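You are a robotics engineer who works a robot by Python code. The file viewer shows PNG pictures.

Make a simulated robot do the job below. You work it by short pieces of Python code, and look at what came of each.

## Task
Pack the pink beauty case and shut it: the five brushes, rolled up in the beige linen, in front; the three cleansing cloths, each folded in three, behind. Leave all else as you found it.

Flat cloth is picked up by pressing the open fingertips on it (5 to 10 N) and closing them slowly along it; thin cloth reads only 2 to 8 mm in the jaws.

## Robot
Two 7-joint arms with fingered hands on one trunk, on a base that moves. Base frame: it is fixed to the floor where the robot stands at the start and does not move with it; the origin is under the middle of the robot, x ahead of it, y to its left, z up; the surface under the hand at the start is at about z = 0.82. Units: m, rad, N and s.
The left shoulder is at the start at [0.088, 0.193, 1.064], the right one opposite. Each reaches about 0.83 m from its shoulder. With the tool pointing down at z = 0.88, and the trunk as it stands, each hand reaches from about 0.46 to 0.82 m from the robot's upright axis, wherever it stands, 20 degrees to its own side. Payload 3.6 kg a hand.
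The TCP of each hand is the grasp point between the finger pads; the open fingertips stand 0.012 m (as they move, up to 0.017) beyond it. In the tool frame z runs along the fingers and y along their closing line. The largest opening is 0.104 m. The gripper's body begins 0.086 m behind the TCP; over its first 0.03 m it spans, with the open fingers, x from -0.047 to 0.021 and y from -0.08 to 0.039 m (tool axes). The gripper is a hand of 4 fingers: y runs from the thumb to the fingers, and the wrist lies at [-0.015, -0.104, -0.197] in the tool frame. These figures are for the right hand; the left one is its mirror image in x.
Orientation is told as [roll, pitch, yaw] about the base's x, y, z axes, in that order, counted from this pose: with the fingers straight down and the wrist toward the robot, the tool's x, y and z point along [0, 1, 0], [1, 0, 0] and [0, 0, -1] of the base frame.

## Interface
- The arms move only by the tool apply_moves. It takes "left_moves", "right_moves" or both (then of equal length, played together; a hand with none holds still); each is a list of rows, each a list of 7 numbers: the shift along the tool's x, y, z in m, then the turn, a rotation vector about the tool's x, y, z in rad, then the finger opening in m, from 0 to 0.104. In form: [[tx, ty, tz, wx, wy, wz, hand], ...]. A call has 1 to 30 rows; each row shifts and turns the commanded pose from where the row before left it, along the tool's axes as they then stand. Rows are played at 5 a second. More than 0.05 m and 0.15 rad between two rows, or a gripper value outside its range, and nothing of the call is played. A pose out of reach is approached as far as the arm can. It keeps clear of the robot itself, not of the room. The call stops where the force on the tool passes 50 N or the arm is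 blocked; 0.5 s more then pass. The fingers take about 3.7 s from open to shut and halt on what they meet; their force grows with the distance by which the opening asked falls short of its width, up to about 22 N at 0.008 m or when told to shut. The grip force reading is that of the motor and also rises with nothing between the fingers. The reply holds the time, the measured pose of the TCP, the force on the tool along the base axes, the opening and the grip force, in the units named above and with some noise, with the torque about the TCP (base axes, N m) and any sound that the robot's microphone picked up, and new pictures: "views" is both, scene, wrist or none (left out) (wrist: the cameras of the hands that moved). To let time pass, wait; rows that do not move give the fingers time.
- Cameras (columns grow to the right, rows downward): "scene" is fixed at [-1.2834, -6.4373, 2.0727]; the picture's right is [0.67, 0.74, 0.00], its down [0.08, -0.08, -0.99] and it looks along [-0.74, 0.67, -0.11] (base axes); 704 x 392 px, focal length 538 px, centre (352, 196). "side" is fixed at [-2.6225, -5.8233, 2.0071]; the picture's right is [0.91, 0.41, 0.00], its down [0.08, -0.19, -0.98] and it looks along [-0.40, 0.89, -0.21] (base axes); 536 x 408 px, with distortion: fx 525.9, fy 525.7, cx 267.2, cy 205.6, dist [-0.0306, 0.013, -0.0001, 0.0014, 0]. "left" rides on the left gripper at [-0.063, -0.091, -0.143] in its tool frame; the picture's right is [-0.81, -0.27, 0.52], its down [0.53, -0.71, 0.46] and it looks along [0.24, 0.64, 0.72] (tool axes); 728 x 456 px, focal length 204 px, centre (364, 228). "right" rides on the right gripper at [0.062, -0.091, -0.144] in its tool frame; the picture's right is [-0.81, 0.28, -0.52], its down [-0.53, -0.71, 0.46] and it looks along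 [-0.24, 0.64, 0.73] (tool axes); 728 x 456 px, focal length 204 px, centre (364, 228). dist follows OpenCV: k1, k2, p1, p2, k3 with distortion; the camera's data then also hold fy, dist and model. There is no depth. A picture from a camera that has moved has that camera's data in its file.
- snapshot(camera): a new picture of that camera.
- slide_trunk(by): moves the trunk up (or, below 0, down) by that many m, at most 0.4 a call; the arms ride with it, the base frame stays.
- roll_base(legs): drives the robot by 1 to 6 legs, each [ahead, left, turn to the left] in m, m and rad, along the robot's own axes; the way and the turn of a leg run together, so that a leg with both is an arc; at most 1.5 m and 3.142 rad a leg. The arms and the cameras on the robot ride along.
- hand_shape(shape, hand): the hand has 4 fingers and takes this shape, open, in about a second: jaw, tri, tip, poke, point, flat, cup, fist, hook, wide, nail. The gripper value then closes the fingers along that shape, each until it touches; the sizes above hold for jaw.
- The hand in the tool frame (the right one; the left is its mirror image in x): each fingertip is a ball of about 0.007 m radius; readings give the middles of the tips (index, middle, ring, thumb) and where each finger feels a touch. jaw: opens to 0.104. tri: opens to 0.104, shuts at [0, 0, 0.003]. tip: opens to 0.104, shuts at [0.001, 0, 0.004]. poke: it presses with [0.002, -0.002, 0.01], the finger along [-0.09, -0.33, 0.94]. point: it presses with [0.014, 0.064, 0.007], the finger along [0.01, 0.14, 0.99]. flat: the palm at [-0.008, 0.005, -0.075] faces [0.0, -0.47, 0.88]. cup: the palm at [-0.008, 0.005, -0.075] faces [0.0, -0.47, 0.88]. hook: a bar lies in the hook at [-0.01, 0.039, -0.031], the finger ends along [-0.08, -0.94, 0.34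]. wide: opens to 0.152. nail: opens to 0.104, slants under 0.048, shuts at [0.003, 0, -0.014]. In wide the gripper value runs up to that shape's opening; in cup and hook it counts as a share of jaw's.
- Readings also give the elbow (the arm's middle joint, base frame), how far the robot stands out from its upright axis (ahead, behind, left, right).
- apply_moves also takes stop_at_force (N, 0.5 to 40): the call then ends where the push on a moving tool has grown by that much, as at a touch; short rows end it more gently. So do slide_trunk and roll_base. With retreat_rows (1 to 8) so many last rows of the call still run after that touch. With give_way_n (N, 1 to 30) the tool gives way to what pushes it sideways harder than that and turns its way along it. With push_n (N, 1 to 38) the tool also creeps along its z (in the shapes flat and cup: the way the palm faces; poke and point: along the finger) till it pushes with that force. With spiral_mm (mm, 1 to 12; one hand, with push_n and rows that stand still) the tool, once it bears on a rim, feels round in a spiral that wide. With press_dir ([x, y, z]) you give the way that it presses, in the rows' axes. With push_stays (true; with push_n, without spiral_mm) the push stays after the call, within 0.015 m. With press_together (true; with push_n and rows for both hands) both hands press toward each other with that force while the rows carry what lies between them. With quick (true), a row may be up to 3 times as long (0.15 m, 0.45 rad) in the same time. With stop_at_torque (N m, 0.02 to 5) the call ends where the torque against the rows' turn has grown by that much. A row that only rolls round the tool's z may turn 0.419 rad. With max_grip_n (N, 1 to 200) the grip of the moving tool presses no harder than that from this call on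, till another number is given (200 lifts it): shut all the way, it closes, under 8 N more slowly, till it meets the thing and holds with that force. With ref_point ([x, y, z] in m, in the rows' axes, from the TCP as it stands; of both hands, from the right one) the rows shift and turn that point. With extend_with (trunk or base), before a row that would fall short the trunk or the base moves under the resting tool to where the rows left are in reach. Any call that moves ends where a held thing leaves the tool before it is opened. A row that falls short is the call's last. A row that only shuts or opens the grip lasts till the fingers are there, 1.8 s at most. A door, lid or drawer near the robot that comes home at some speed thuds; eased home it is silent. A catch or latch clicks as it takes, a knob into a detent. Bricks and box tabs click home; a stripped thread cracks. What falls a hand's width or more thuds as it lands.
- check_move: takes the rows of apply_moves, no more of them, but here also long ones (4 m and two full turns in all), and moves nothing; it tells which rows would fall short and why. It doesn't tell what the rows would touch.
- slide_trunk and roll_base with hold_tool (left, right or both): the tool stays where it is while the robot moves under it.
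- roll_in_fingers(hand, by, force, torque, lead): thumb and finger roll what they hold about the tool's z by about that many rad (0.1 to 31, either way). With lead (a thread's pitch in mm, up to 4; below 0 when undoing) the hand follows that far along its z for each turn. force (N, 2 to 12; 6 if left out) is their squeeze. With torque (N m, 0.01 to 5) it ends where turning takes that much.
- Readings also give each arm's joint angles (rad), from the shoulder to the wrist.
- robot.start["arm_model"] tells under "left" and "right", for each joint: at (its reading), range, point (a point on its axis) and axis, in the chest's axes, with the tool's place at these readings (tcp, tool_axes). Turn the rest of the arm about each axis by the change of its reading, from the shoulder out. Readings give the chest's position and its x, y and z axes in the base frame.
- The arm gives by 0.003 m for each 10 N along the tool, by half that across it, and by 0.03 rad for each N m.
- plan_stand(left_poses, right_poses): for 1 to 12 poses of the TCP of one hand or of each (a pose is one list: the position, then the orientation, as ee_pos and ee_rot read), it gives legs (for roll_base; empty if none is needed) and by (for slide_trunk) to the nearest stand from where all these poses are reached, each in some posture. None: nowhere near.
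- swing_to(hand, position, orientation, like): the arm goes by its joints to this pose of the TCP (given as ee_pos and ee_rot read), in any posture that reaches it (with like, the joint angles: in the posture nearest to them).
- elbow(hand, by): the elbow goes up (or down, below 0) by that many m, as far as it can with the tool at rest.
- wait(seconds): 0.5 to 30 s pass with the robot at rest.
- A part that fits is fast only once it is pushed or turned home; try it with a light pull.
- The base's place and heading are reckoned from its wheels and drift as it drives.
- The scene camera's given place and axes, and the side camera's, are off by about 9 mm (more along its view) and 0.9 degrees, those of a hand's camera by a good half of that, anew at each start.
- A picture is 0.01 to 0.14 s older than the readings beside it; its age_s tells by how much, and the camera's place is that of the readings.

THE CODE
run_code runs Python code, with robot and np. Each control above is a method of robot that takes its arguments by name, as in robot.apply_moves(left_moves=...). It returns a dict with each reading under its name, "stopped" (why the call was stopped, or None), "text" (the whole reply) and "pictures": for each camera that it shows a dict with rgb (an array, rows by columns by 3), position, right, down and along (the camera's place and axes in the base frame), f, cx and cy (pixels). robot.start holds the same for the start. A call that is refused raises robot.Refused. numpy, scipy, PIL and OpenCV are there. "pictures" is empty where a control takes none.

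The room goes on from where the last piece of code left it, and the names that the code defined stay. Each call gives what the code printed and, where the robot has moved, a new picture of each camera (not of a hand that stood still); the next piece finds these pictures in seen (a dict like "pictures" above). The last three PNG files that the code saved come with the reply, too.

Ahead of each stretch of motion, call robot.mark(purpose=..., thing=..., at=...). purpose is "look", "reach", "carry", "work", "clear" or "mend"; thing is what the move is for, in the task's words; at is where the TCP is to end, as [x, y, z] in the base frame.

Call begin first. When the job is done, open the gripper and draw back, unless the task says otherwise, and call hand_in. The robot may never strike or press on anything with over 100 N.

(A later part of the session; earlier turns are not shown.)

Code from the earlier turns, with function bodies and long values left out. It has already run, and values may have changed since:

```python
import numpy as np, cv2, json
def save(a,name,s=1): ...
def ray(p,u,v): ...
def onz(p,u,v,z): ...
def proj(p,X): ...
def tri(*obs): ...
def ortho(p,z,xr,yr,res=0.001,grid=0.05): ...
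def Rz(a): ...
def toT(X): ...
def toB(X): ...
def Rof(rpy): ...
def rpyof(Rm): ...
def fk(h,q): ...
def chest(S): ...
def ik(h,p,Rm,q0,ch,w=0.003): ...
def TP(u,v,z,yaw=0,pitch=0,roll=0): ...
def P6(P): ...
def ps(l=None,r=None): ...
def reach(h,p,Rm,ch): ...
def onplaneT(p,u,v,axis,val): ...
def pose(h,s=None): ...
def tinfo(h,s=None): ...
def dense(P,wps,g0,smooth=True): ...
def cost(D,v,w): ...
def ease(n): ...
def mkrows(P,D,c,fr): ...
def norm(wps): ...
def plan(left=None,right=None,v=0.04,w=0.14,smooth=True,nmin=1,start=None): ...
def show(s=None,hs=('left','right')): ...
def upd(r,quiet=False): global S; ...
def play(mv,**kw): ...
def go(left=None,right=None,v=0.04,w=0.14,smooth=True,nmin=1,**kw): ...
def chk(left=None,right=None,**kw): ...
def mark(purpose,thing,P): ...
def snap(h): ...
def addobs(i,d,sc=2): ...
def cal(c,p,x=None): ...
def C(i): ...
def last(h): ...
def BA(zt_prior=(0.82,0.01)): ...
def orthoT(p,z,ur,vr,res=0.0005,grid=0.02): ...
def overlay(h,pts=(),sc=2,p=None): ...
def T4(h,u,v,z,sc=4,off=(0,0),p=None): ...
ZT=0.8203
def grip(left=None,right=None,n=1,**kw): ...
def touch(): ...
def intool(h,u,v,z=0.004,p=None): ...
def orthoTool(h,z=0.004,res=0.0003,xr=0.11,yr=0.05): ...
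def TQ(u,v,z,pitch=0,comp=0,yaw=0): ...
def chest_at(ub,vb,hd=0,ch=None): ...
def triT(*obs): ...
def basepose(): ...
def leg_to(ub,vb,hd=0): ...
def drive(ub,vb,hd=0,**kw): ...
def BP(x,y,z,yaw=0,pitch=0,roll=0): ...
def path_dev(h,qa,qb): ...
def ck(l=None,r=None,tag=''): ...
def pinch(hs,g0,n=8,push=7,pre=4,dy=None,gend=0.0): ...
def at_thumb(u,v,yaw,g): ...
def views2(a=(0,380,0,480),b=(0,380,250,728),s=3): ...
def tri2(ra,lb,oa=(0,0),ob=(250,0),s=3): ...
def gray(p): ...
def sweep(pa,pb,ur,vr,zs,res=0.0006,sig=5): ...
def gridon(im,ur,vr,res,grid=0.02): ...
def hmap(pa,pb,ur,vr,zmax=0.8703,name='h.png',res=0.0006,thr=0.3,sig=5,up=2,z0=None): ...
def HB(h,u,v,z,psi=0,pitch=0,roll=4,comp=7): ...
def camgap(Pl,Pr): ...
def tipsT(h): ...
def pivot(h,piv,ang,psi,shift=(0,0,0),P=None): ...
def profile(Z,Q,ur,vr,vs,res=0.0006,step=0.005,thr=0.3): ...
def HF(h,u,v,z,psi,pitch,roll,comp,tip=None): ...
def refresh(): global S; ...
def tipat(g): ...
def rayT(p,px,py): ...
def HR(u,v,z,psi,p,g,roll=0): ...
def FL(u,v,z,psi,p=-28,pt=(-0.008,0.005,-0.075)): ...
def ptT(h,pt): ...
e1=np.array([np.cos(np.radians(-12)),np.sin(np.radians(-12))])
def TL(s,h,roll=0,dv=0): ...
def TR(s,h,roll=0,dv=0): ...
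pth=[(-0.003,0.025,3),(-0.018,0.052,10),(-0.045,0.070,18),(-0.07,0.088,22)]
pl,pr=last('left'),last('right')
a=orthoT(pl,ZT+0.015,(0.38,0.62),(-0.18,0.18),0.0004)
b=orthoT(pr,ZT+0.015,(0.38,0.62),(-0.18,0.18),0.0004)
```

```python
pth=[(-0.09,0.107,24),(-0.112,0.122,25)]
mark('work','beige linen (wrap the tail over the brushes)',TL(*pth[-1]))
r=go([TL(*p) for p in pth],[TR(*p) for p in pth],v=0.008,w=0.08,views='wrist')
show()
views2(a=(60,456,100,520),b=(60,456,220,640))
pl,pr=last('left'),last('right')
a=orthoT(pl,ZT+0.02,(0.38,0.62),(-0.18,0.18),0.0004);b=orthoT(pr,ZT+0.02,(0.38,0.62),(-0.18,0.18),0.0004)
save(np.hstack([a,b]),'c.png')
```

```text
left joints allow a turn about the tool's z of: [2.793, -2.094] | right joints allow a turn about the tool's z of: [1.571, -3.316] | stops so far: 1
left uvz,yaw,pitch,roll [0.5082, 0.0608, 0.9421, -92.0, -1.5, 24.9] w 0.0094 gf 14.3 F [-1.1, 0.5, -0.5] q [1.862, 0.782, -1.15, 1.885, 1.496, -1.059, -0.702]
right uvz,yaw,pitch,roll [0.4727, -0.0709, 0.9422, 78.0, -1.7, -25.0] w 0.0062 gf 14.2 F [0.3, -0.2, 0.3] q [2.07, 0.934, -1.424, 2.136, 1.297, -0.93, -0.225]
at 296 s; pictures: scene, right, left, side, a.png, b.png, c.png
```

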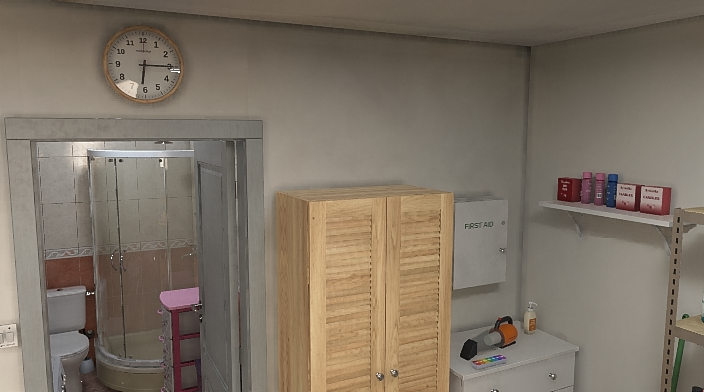

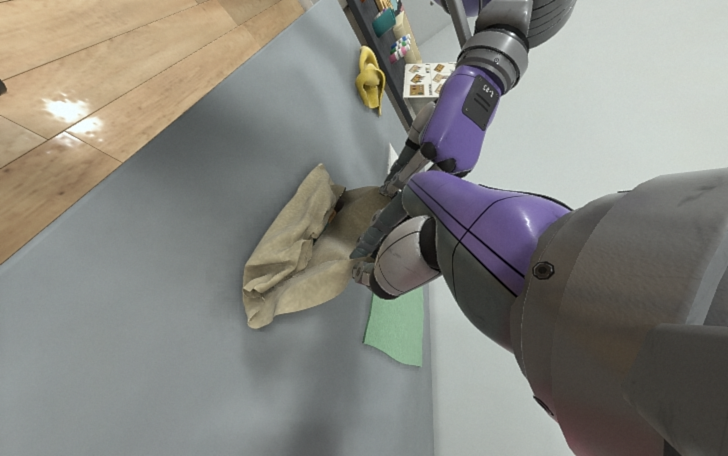

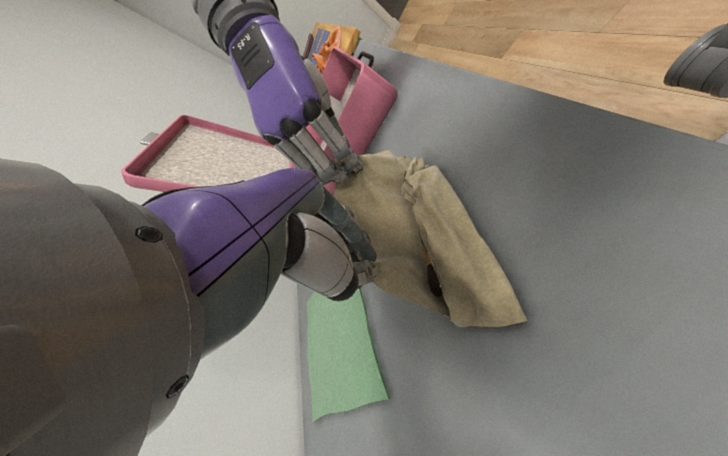

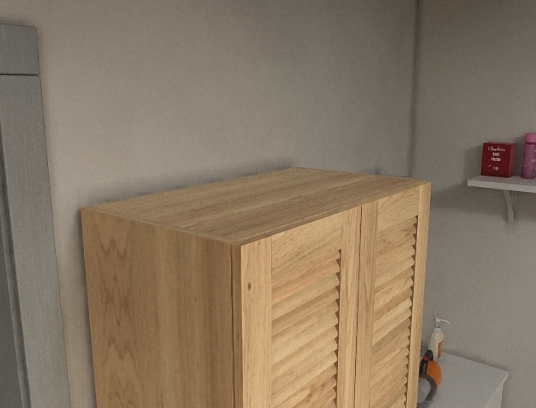

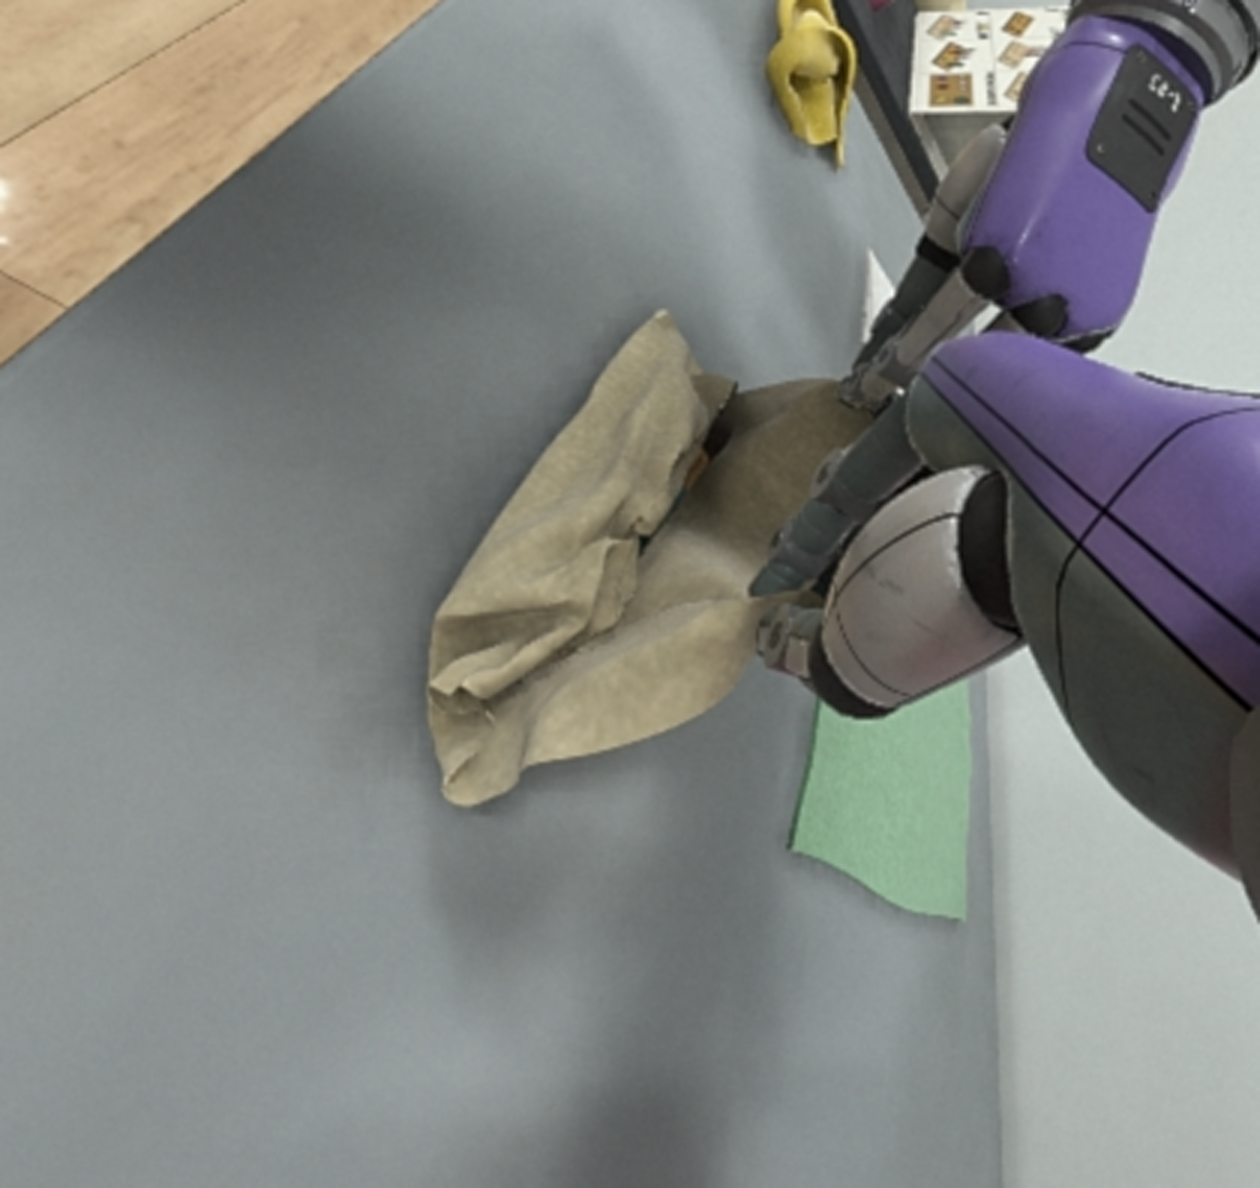

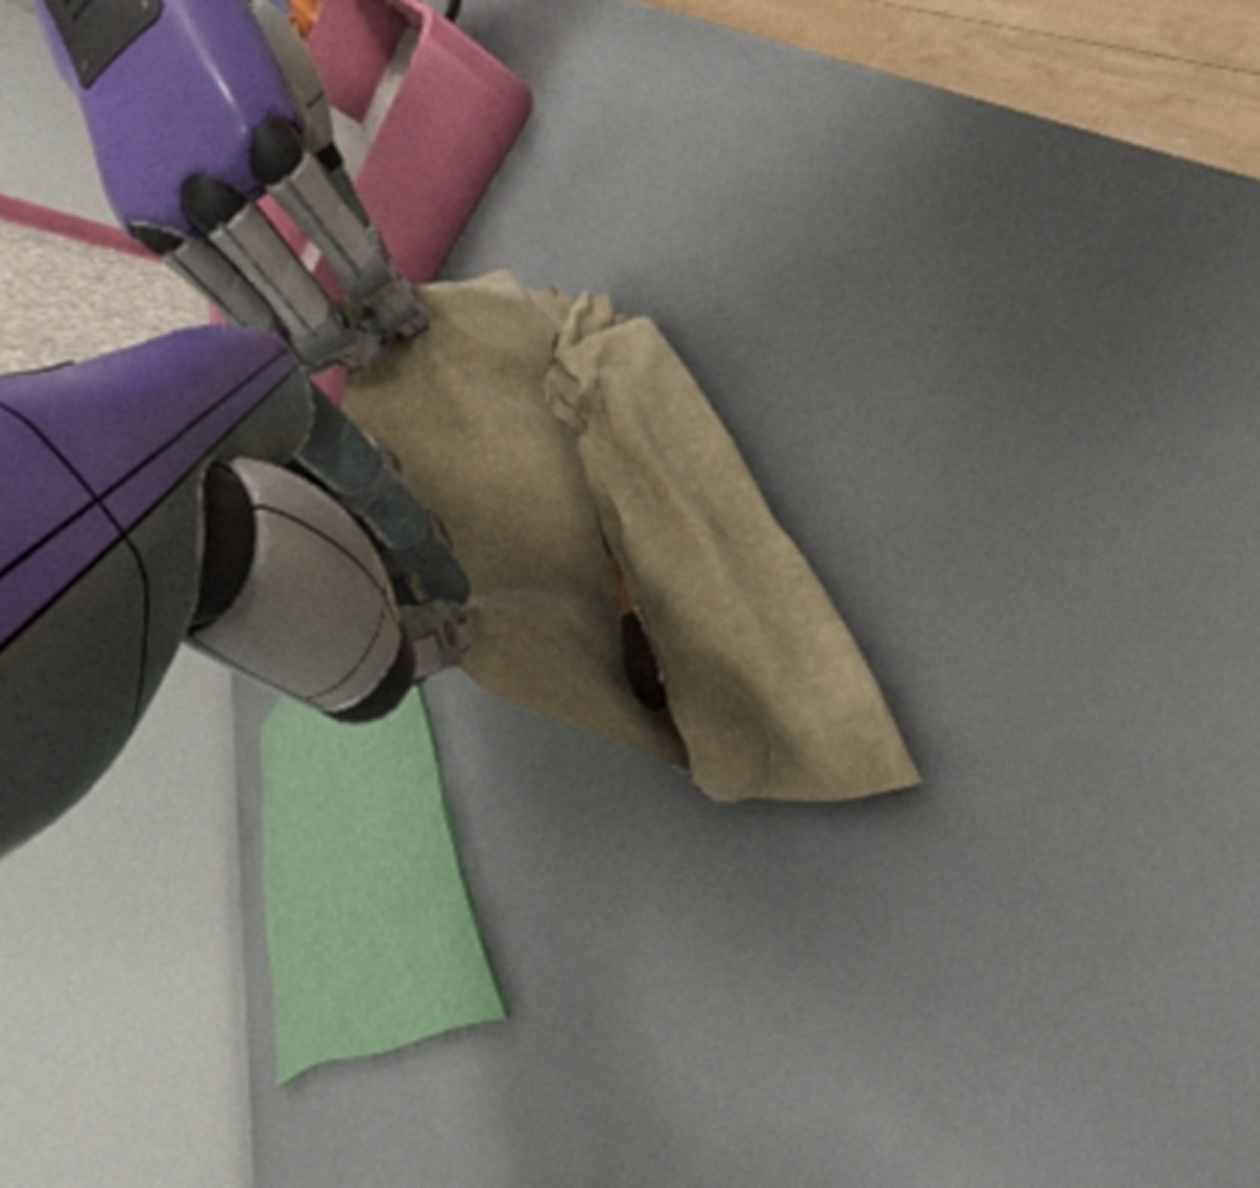

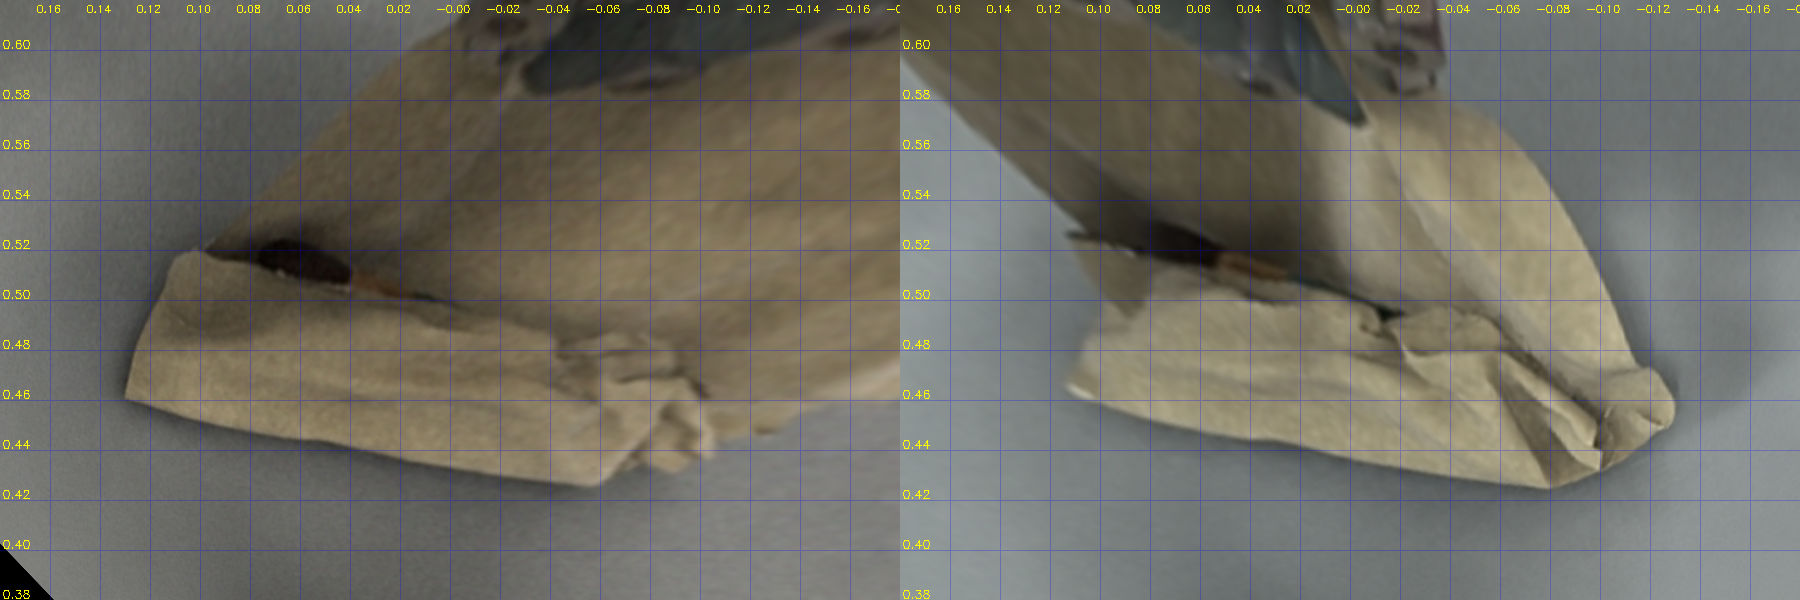

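```python
pth=[(-0.135,0.123,27),(-0.160,0.111,30),(-0.185,0.086,34),(-0.200,0.058,37)]
ck([TL(*p) for p in pth+[(-0.203,0.03,40)]],[TR(*p) for p in pth+[(-0.203,0.03,40)]],'over')
mark('work','beige linen (wrap the tail over the brushes)',TL(*pth[-1]))
r=go([TL(*p) for p in pth],[TR(*p) for p in pth],v=0.012,w=0.08,views='wrist')
show()
views2(a=(60,456,100,520),b=(60,456,220,640))
pl,pr=last('left'),last('right')
a=orthoT(pl,ZT+0.02,(0.34,0.58),(-0.18,0.18),0.0004);b=orthoT(pr,ZT+0.02,(0.34,0.58),(-0.18,0.18),0.0004)
save(np.hstack([a,b]),'c.png')
```

```text
over | right hand would fall short: row 4, 5 (row 4: joint 4 at its end (1 is at the shoulder); short by 0.012 m and 0.017 rad; the last pose is in reach with the trunk moved by 0.05 m; with extend_with the robot looks for a place from which the rows are in reach)
   right hand out of reach, approached as far as the arm can: row 10 (row 10: joint 4 at its end (1 is at the shoulder); short by 0.01 m and 0.017 rad) | left joints allow a turn about the tool's z of: [4.189, -0.698] | right joints allow a turn about the tool's z of: [0.0, -4.538] | stops so far: 1
left uvz,yaw,pitch,roll [0.4264, 0.0777, 0.8905, -92.0, -1.5, 36.0] w 0.0094 gf 13.9 F [-0.8, 0.3, -0.5] q [1.639, 1.035, -1.196, 2.347, 1.042, -0.855, -0.463]
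right uvz,yaw,pitch,roll [0.3975, -0.0539, 0.8987, 78.1, -1.2, -34.4] w 0.0062 gf 14.0 F [0.6, 0.2, 0.4] q [1.929, 0.963, -1.508, 2.508, 0.721, -1.033, 0.155]
at 299 s; pictures: scene, right, left, side, a.png, b.png, c.png
```

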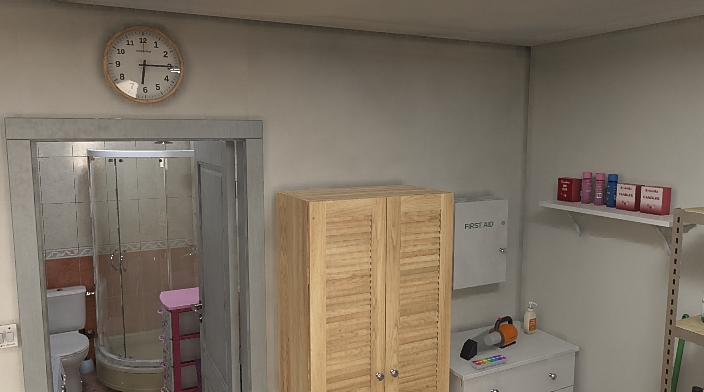

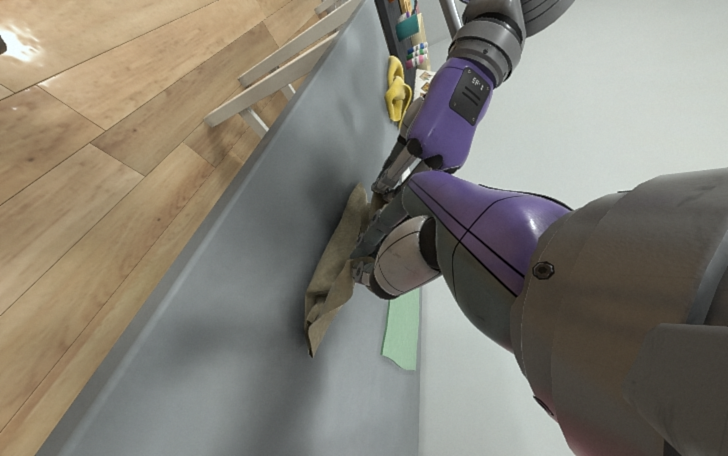

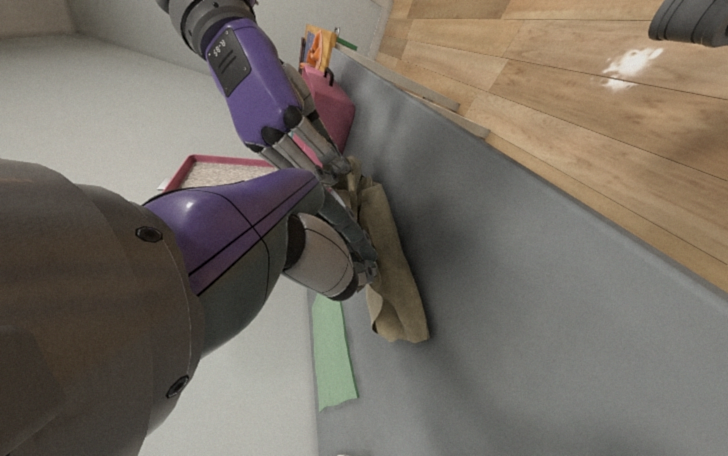

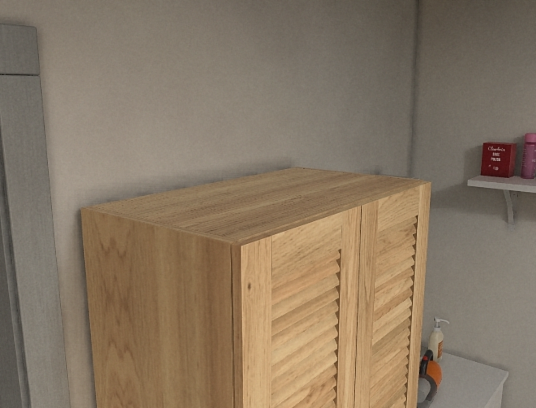

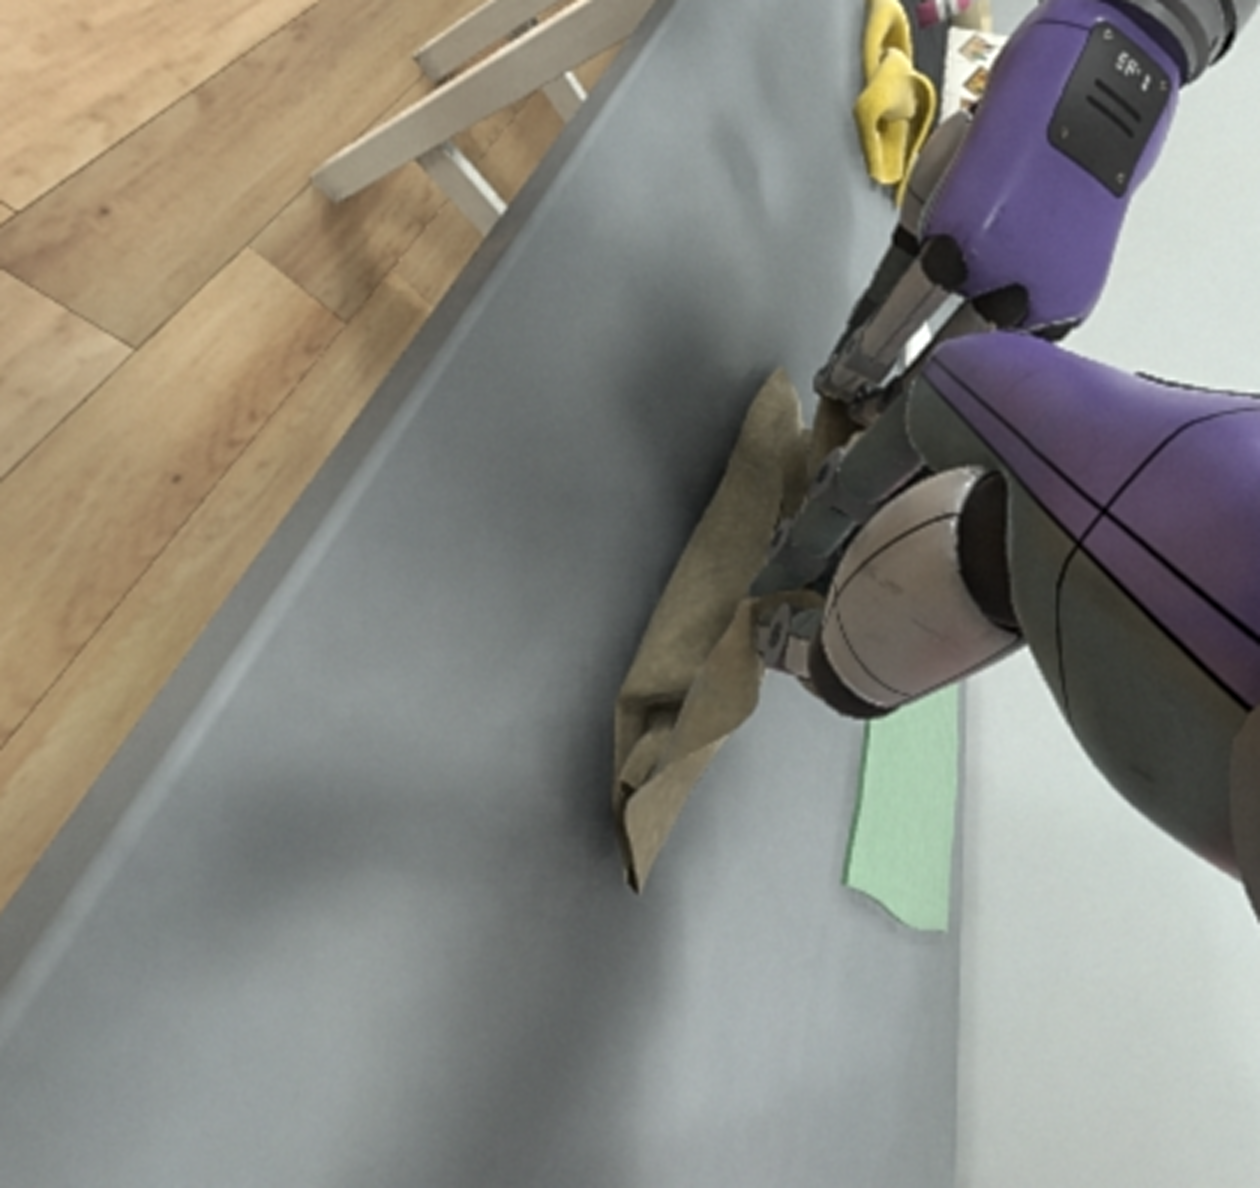

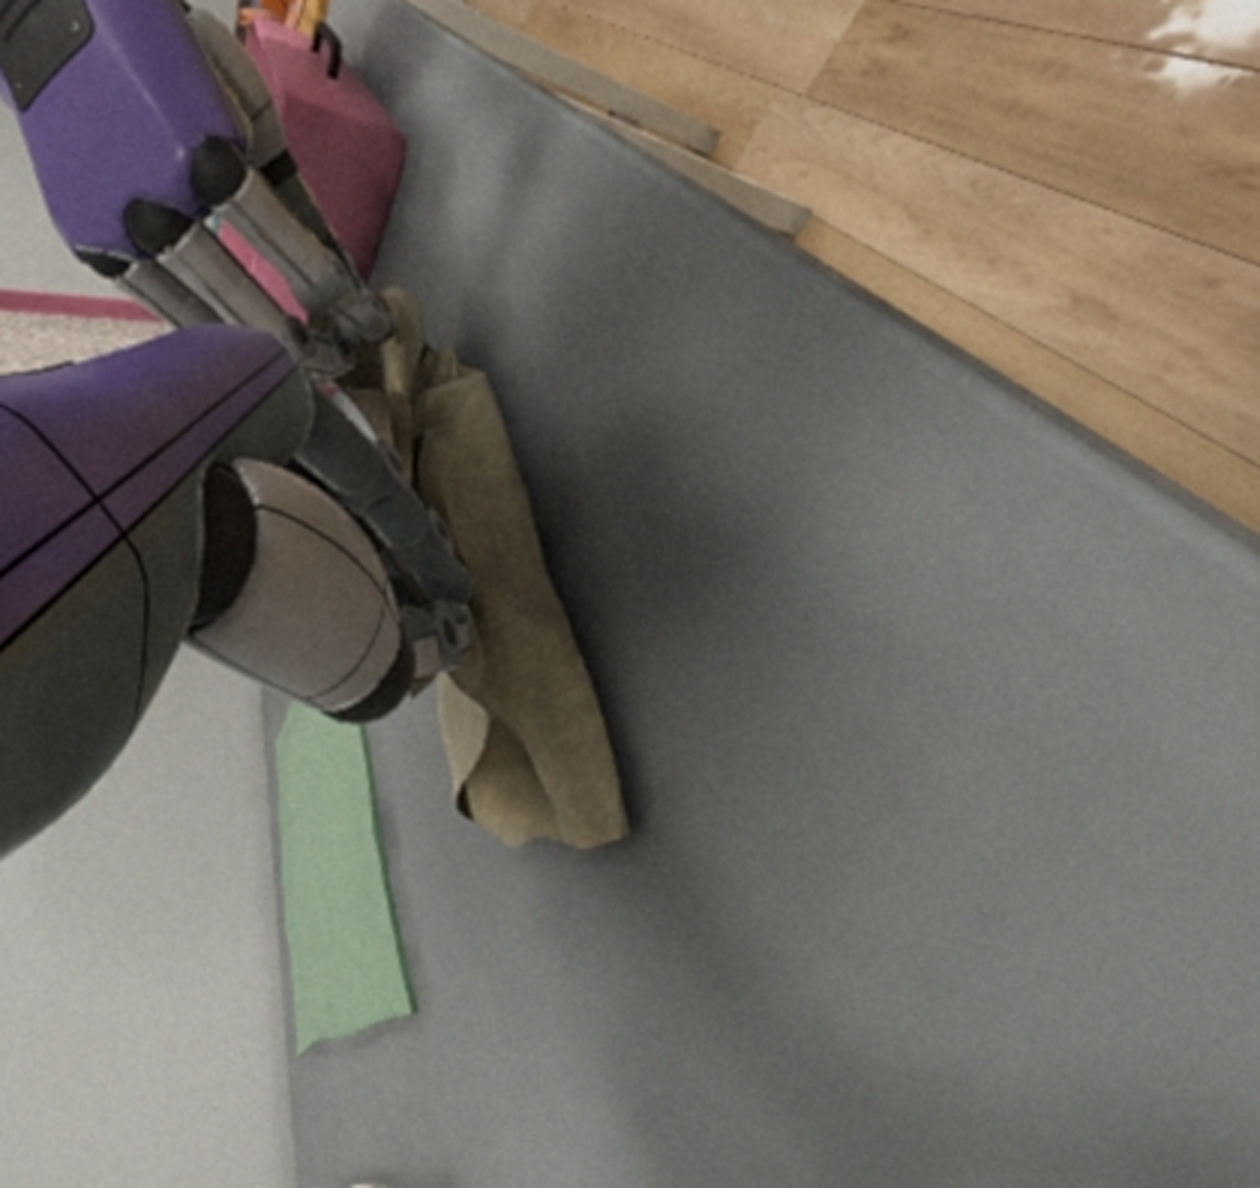

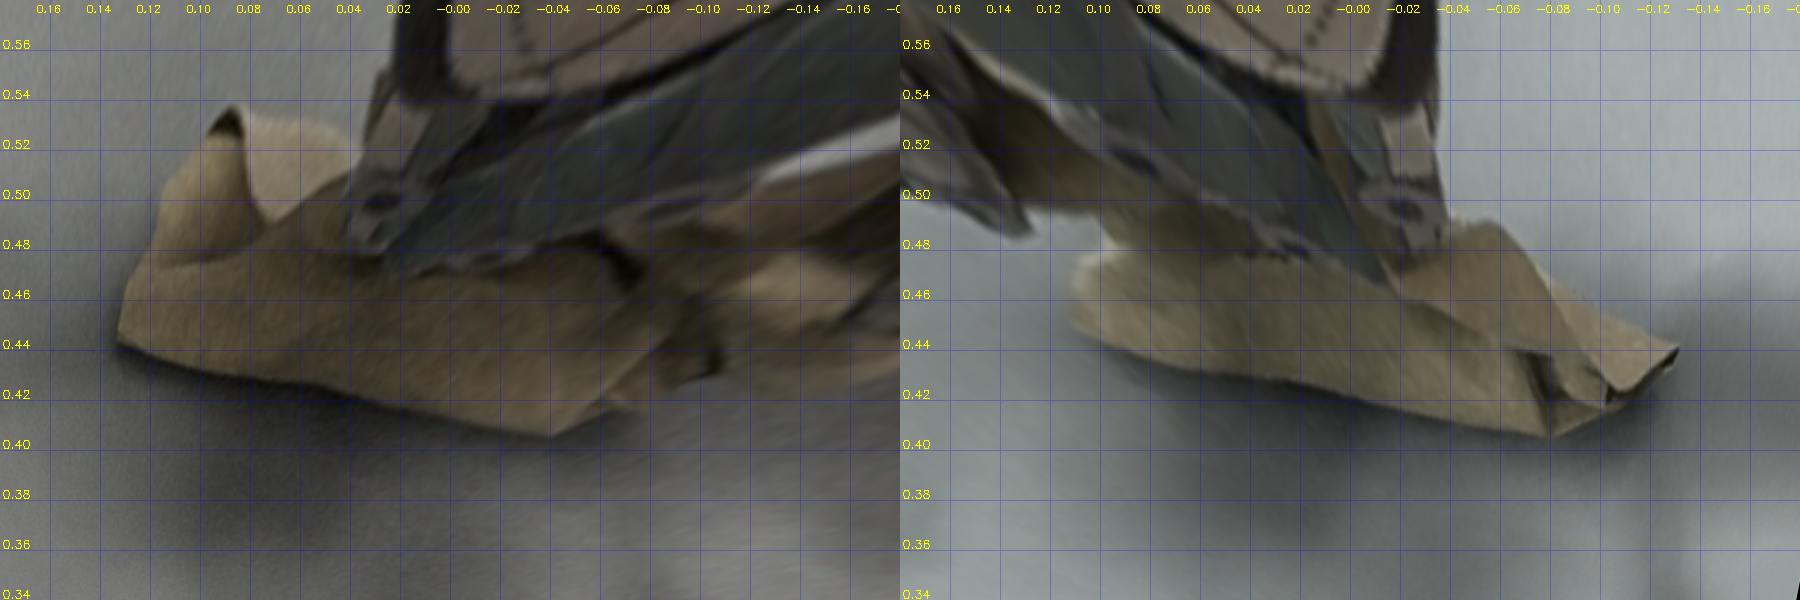

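```python
pth=[(-0.199,0.052,30),(-0.203,0.036,25),(-0.203,0.024,23)]
ck([TL(*p) for p in pth],[TR(*p) for p in pth],'down')
mark('work','beige linen (wrap the tail over the brushes)',TL(*pth[-1]))
r=go([TL(*p) for p in pth],[TR(*p) for p in pth],v=0.008,w=0.06,views='wrist',stop_at_force=4)
show()
views2(a=(60,456,100,520),b=(60,456,220,640))
pl,pr=last('left'),last('right')
a=orthoT(pl,ZT+0.015,(0.34,0.58),(-0.18,0.18),0.0004);b=orthoT(pr,ZT+0.015,(0.34,0.58),(-0.18,0.18),0.0004)
save(np.hstack([a,b]),'c.png')
```

```text
down | every row is in reach
   left joints allow a turn about the tool's z of: [4.014, -2.967] | right joints allow a turn about the tool's z of: [0.349, -4.538] | stops so far: 1
left uvz,yaw,pitch,roll [0.4192, 0.0793, 0.8439, -91.7, -1.6, 22.9] w 0.0094 gf 13.7 F [-0.7, 0.6, 0.0] q [1.639, 0.988, -1.264, 2.199, 1.262, -0.866, -0.557]
right uvz,yaw,pitch,roll [0.383, -0.0516, 0.8447, 77.8, -1.7, -23.1] w 0.0062 gf 14.0 F [0.4, 0.5, 0.2] q [1.855, 0.97, -1.576, 2.412, 0.803, -0.899, 0.134]
at 302 s; pictures: scene, right, left, side, a.png, b.png, c.png
```

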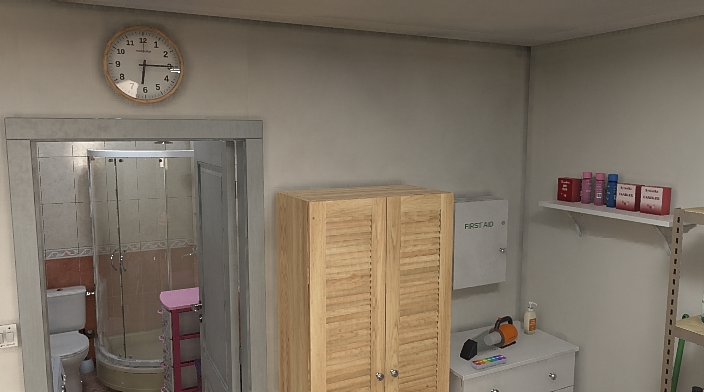

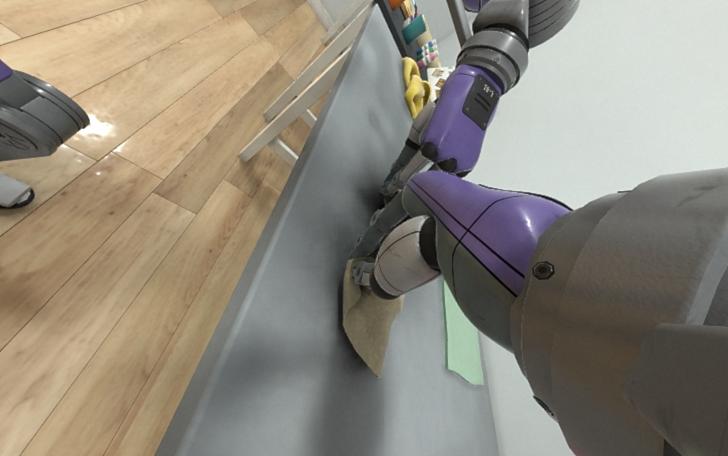

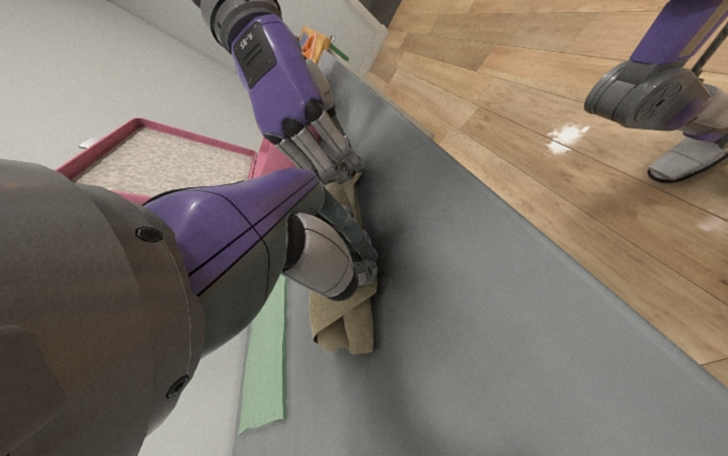

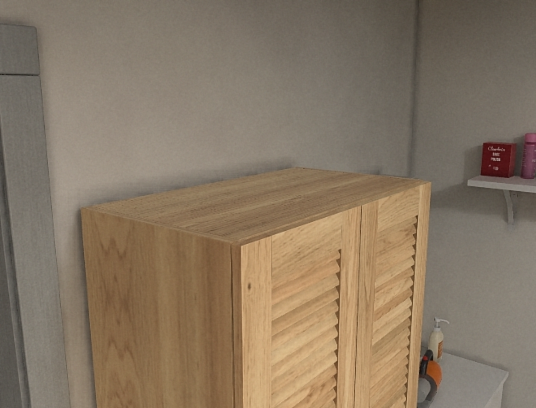

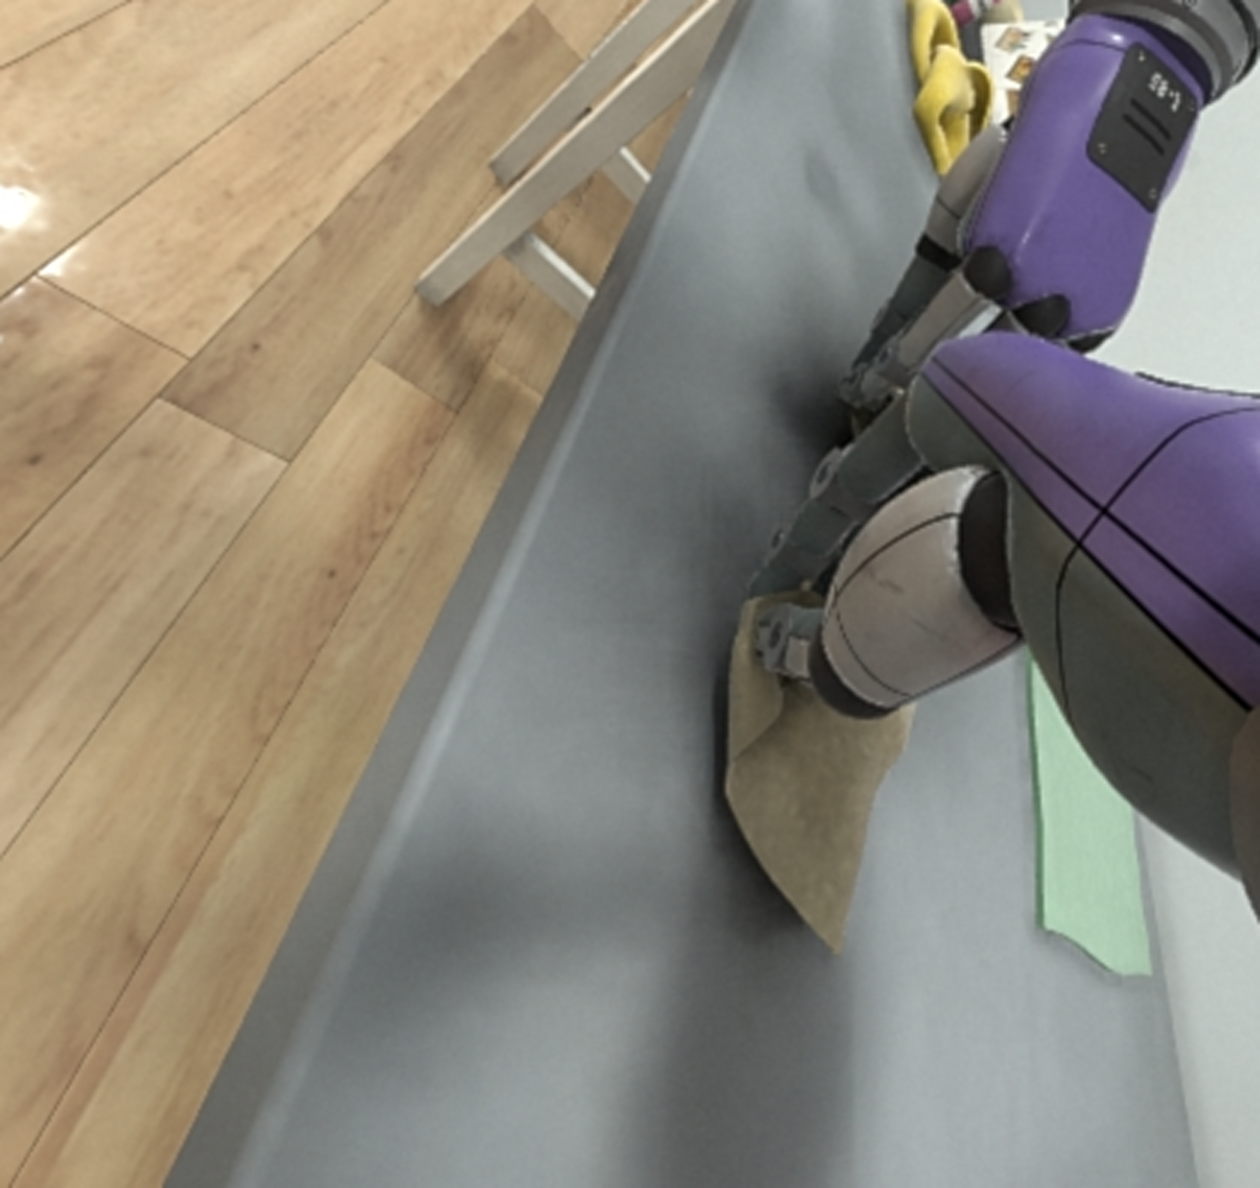

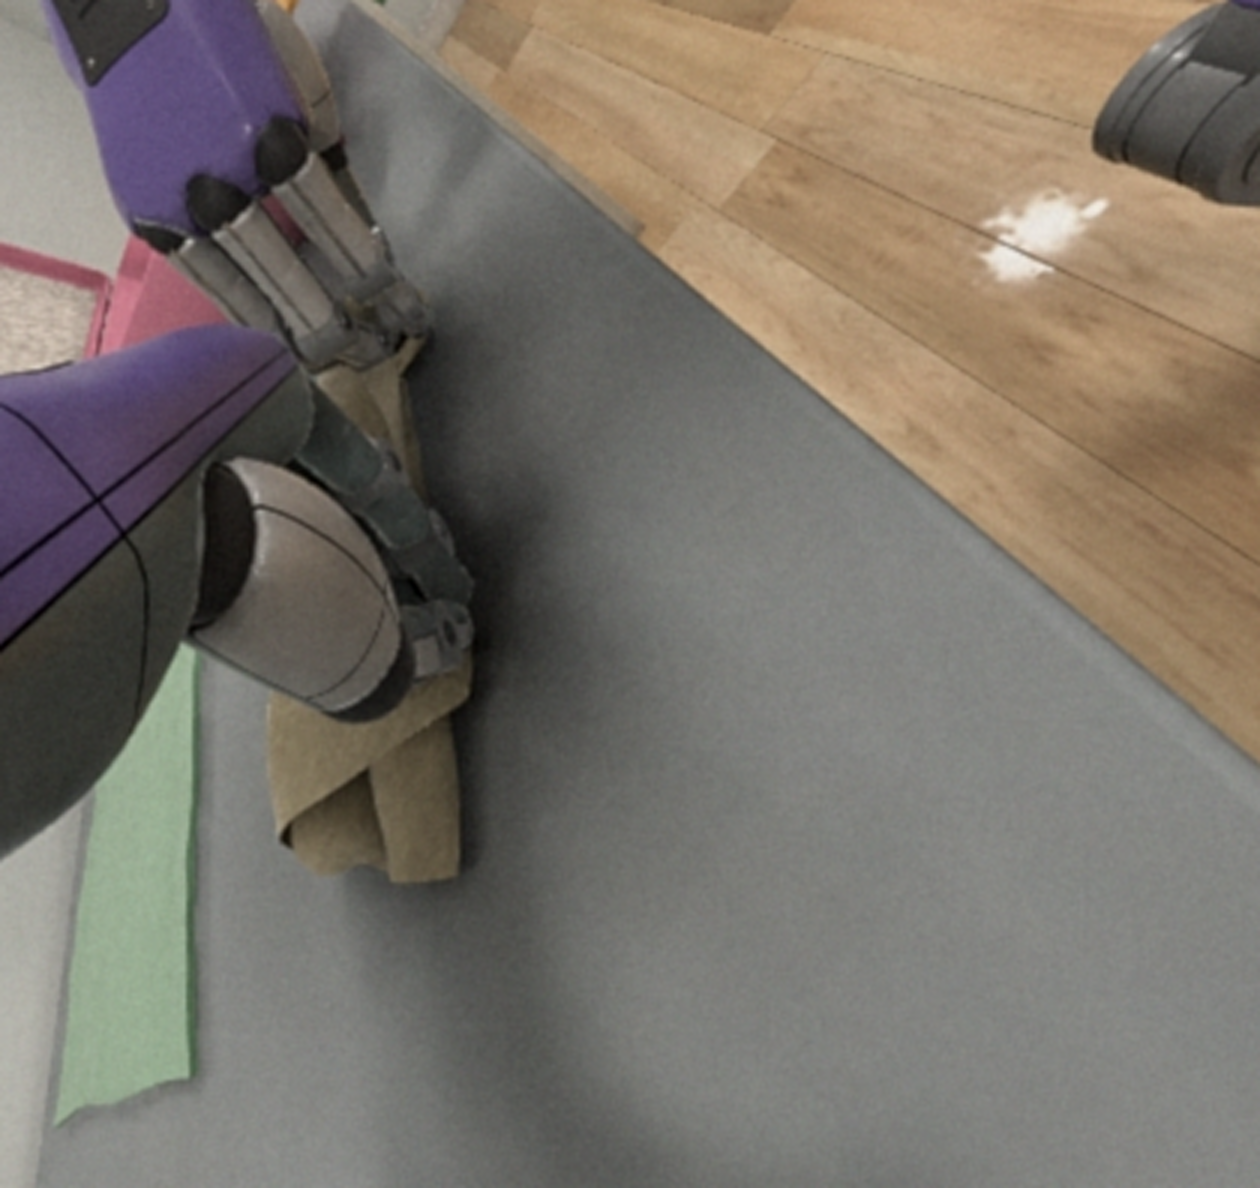

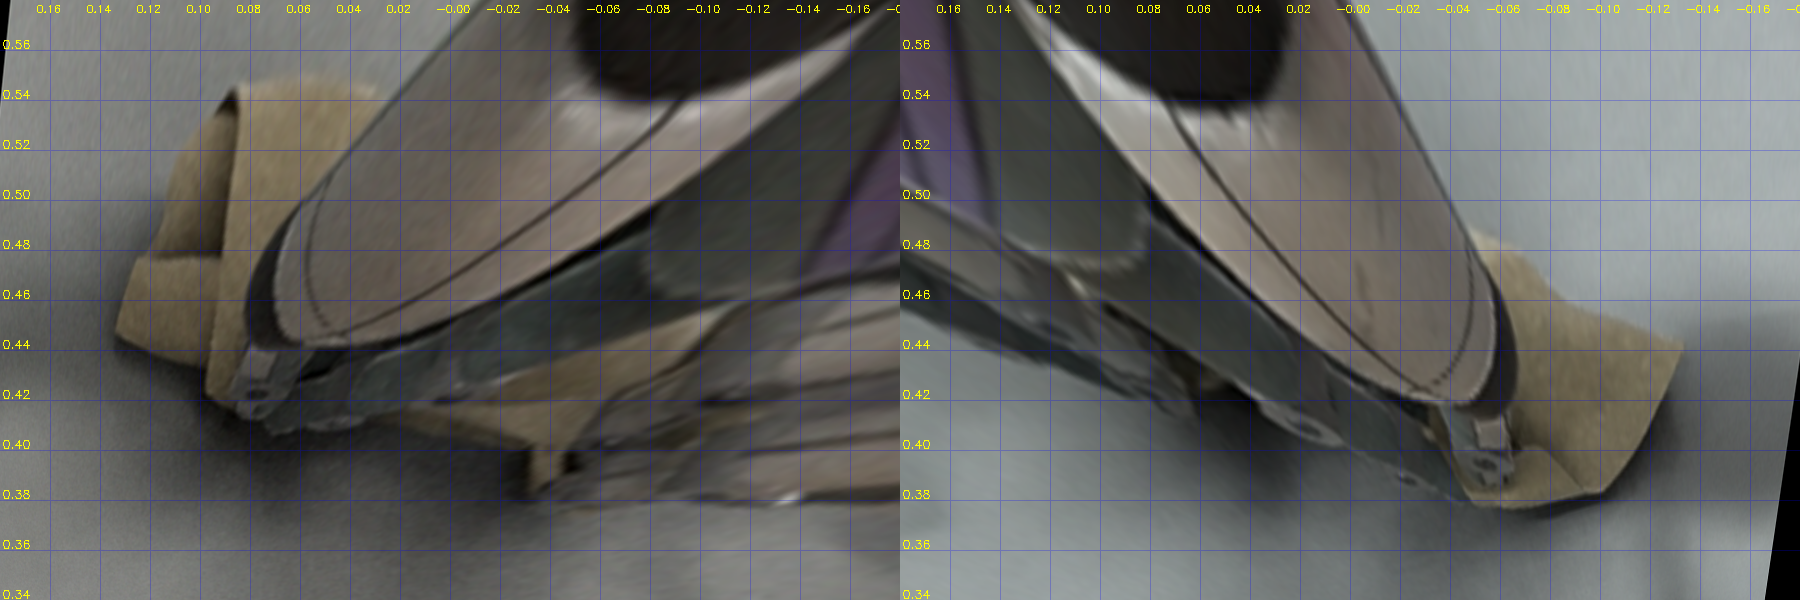

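```python
lw=[(TL(-0.206,0.025,22),0.02),(TL(-0.216,0.04,18,0.004),0.035),(TL(-0.21,0.075,10,0.03),0.05),(TP(0.47,0.18,0.91,-60,-5),0.06)]
rw=[(TR(-0.206,0.025,22),0.02),(TR(-0.214,0.04,16,0.004),0.035),(TR(-0.205,0.075,8,0.02),0.05),(TP(0.445,-0.085,0.915,30,0),0.085)]
ck(lw,rw,'rel')
mark('clear','beige linen',rw[-1][0])
r=go(lw[:1],rw[:1],nmin=4)
r=go(lw[1:],rw[1:],v=0.02,w=0.12,views='wrist')
show()
views2(a=(60,456,60,480),b=(60,456,250,670))
pl,pr=last('left'),last('right')
a=orthoT(pl,ZT+0.015,(0.34,0.58),(-0.18,0.18),0.0004);b=orthoT(pr,ZT+0.015,(0.34,0.58),(-0.18,0.18),0.0004)
save(np.hstack([a,b]),'c.png')
```

```text
rel | every row is in reach
   left joints allow a turn about the tool's z of: [4.014, -2.967] | right joints allow a turn about the tool's z of: [0.349, -4.538] | stops so far: 1
   left joints allow a turn about the tool's z of: [2.793, -2.967] | right joints allow a turn about the tool's z of: [2.618, -3.665] | stops so far: 1
left uvz,yaw,pitch,roll [0.4694, 0.18, 0.9103, -60.0, -5.1, 0.0] w 0.0585 gf 0.0 F [-0.5, 0.8, -0.3] q [1.791, 1.134, -1.152, 1.936, 1.689, -1.012, -0.326]
right uvz,yaw,pitch,roll [0.4445, -0.0854, 0.9147, 29.9, 0.0, 0.3] w 0.0839 gf 0.0 F [0.2, 0.3, 0.1] q [2.105, 0.927, -1.491, 2.213, 1.121, -1.164, 0.845]
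at 307 s; pictures: scene, right, left, side, a.png, b.png, c.png
```

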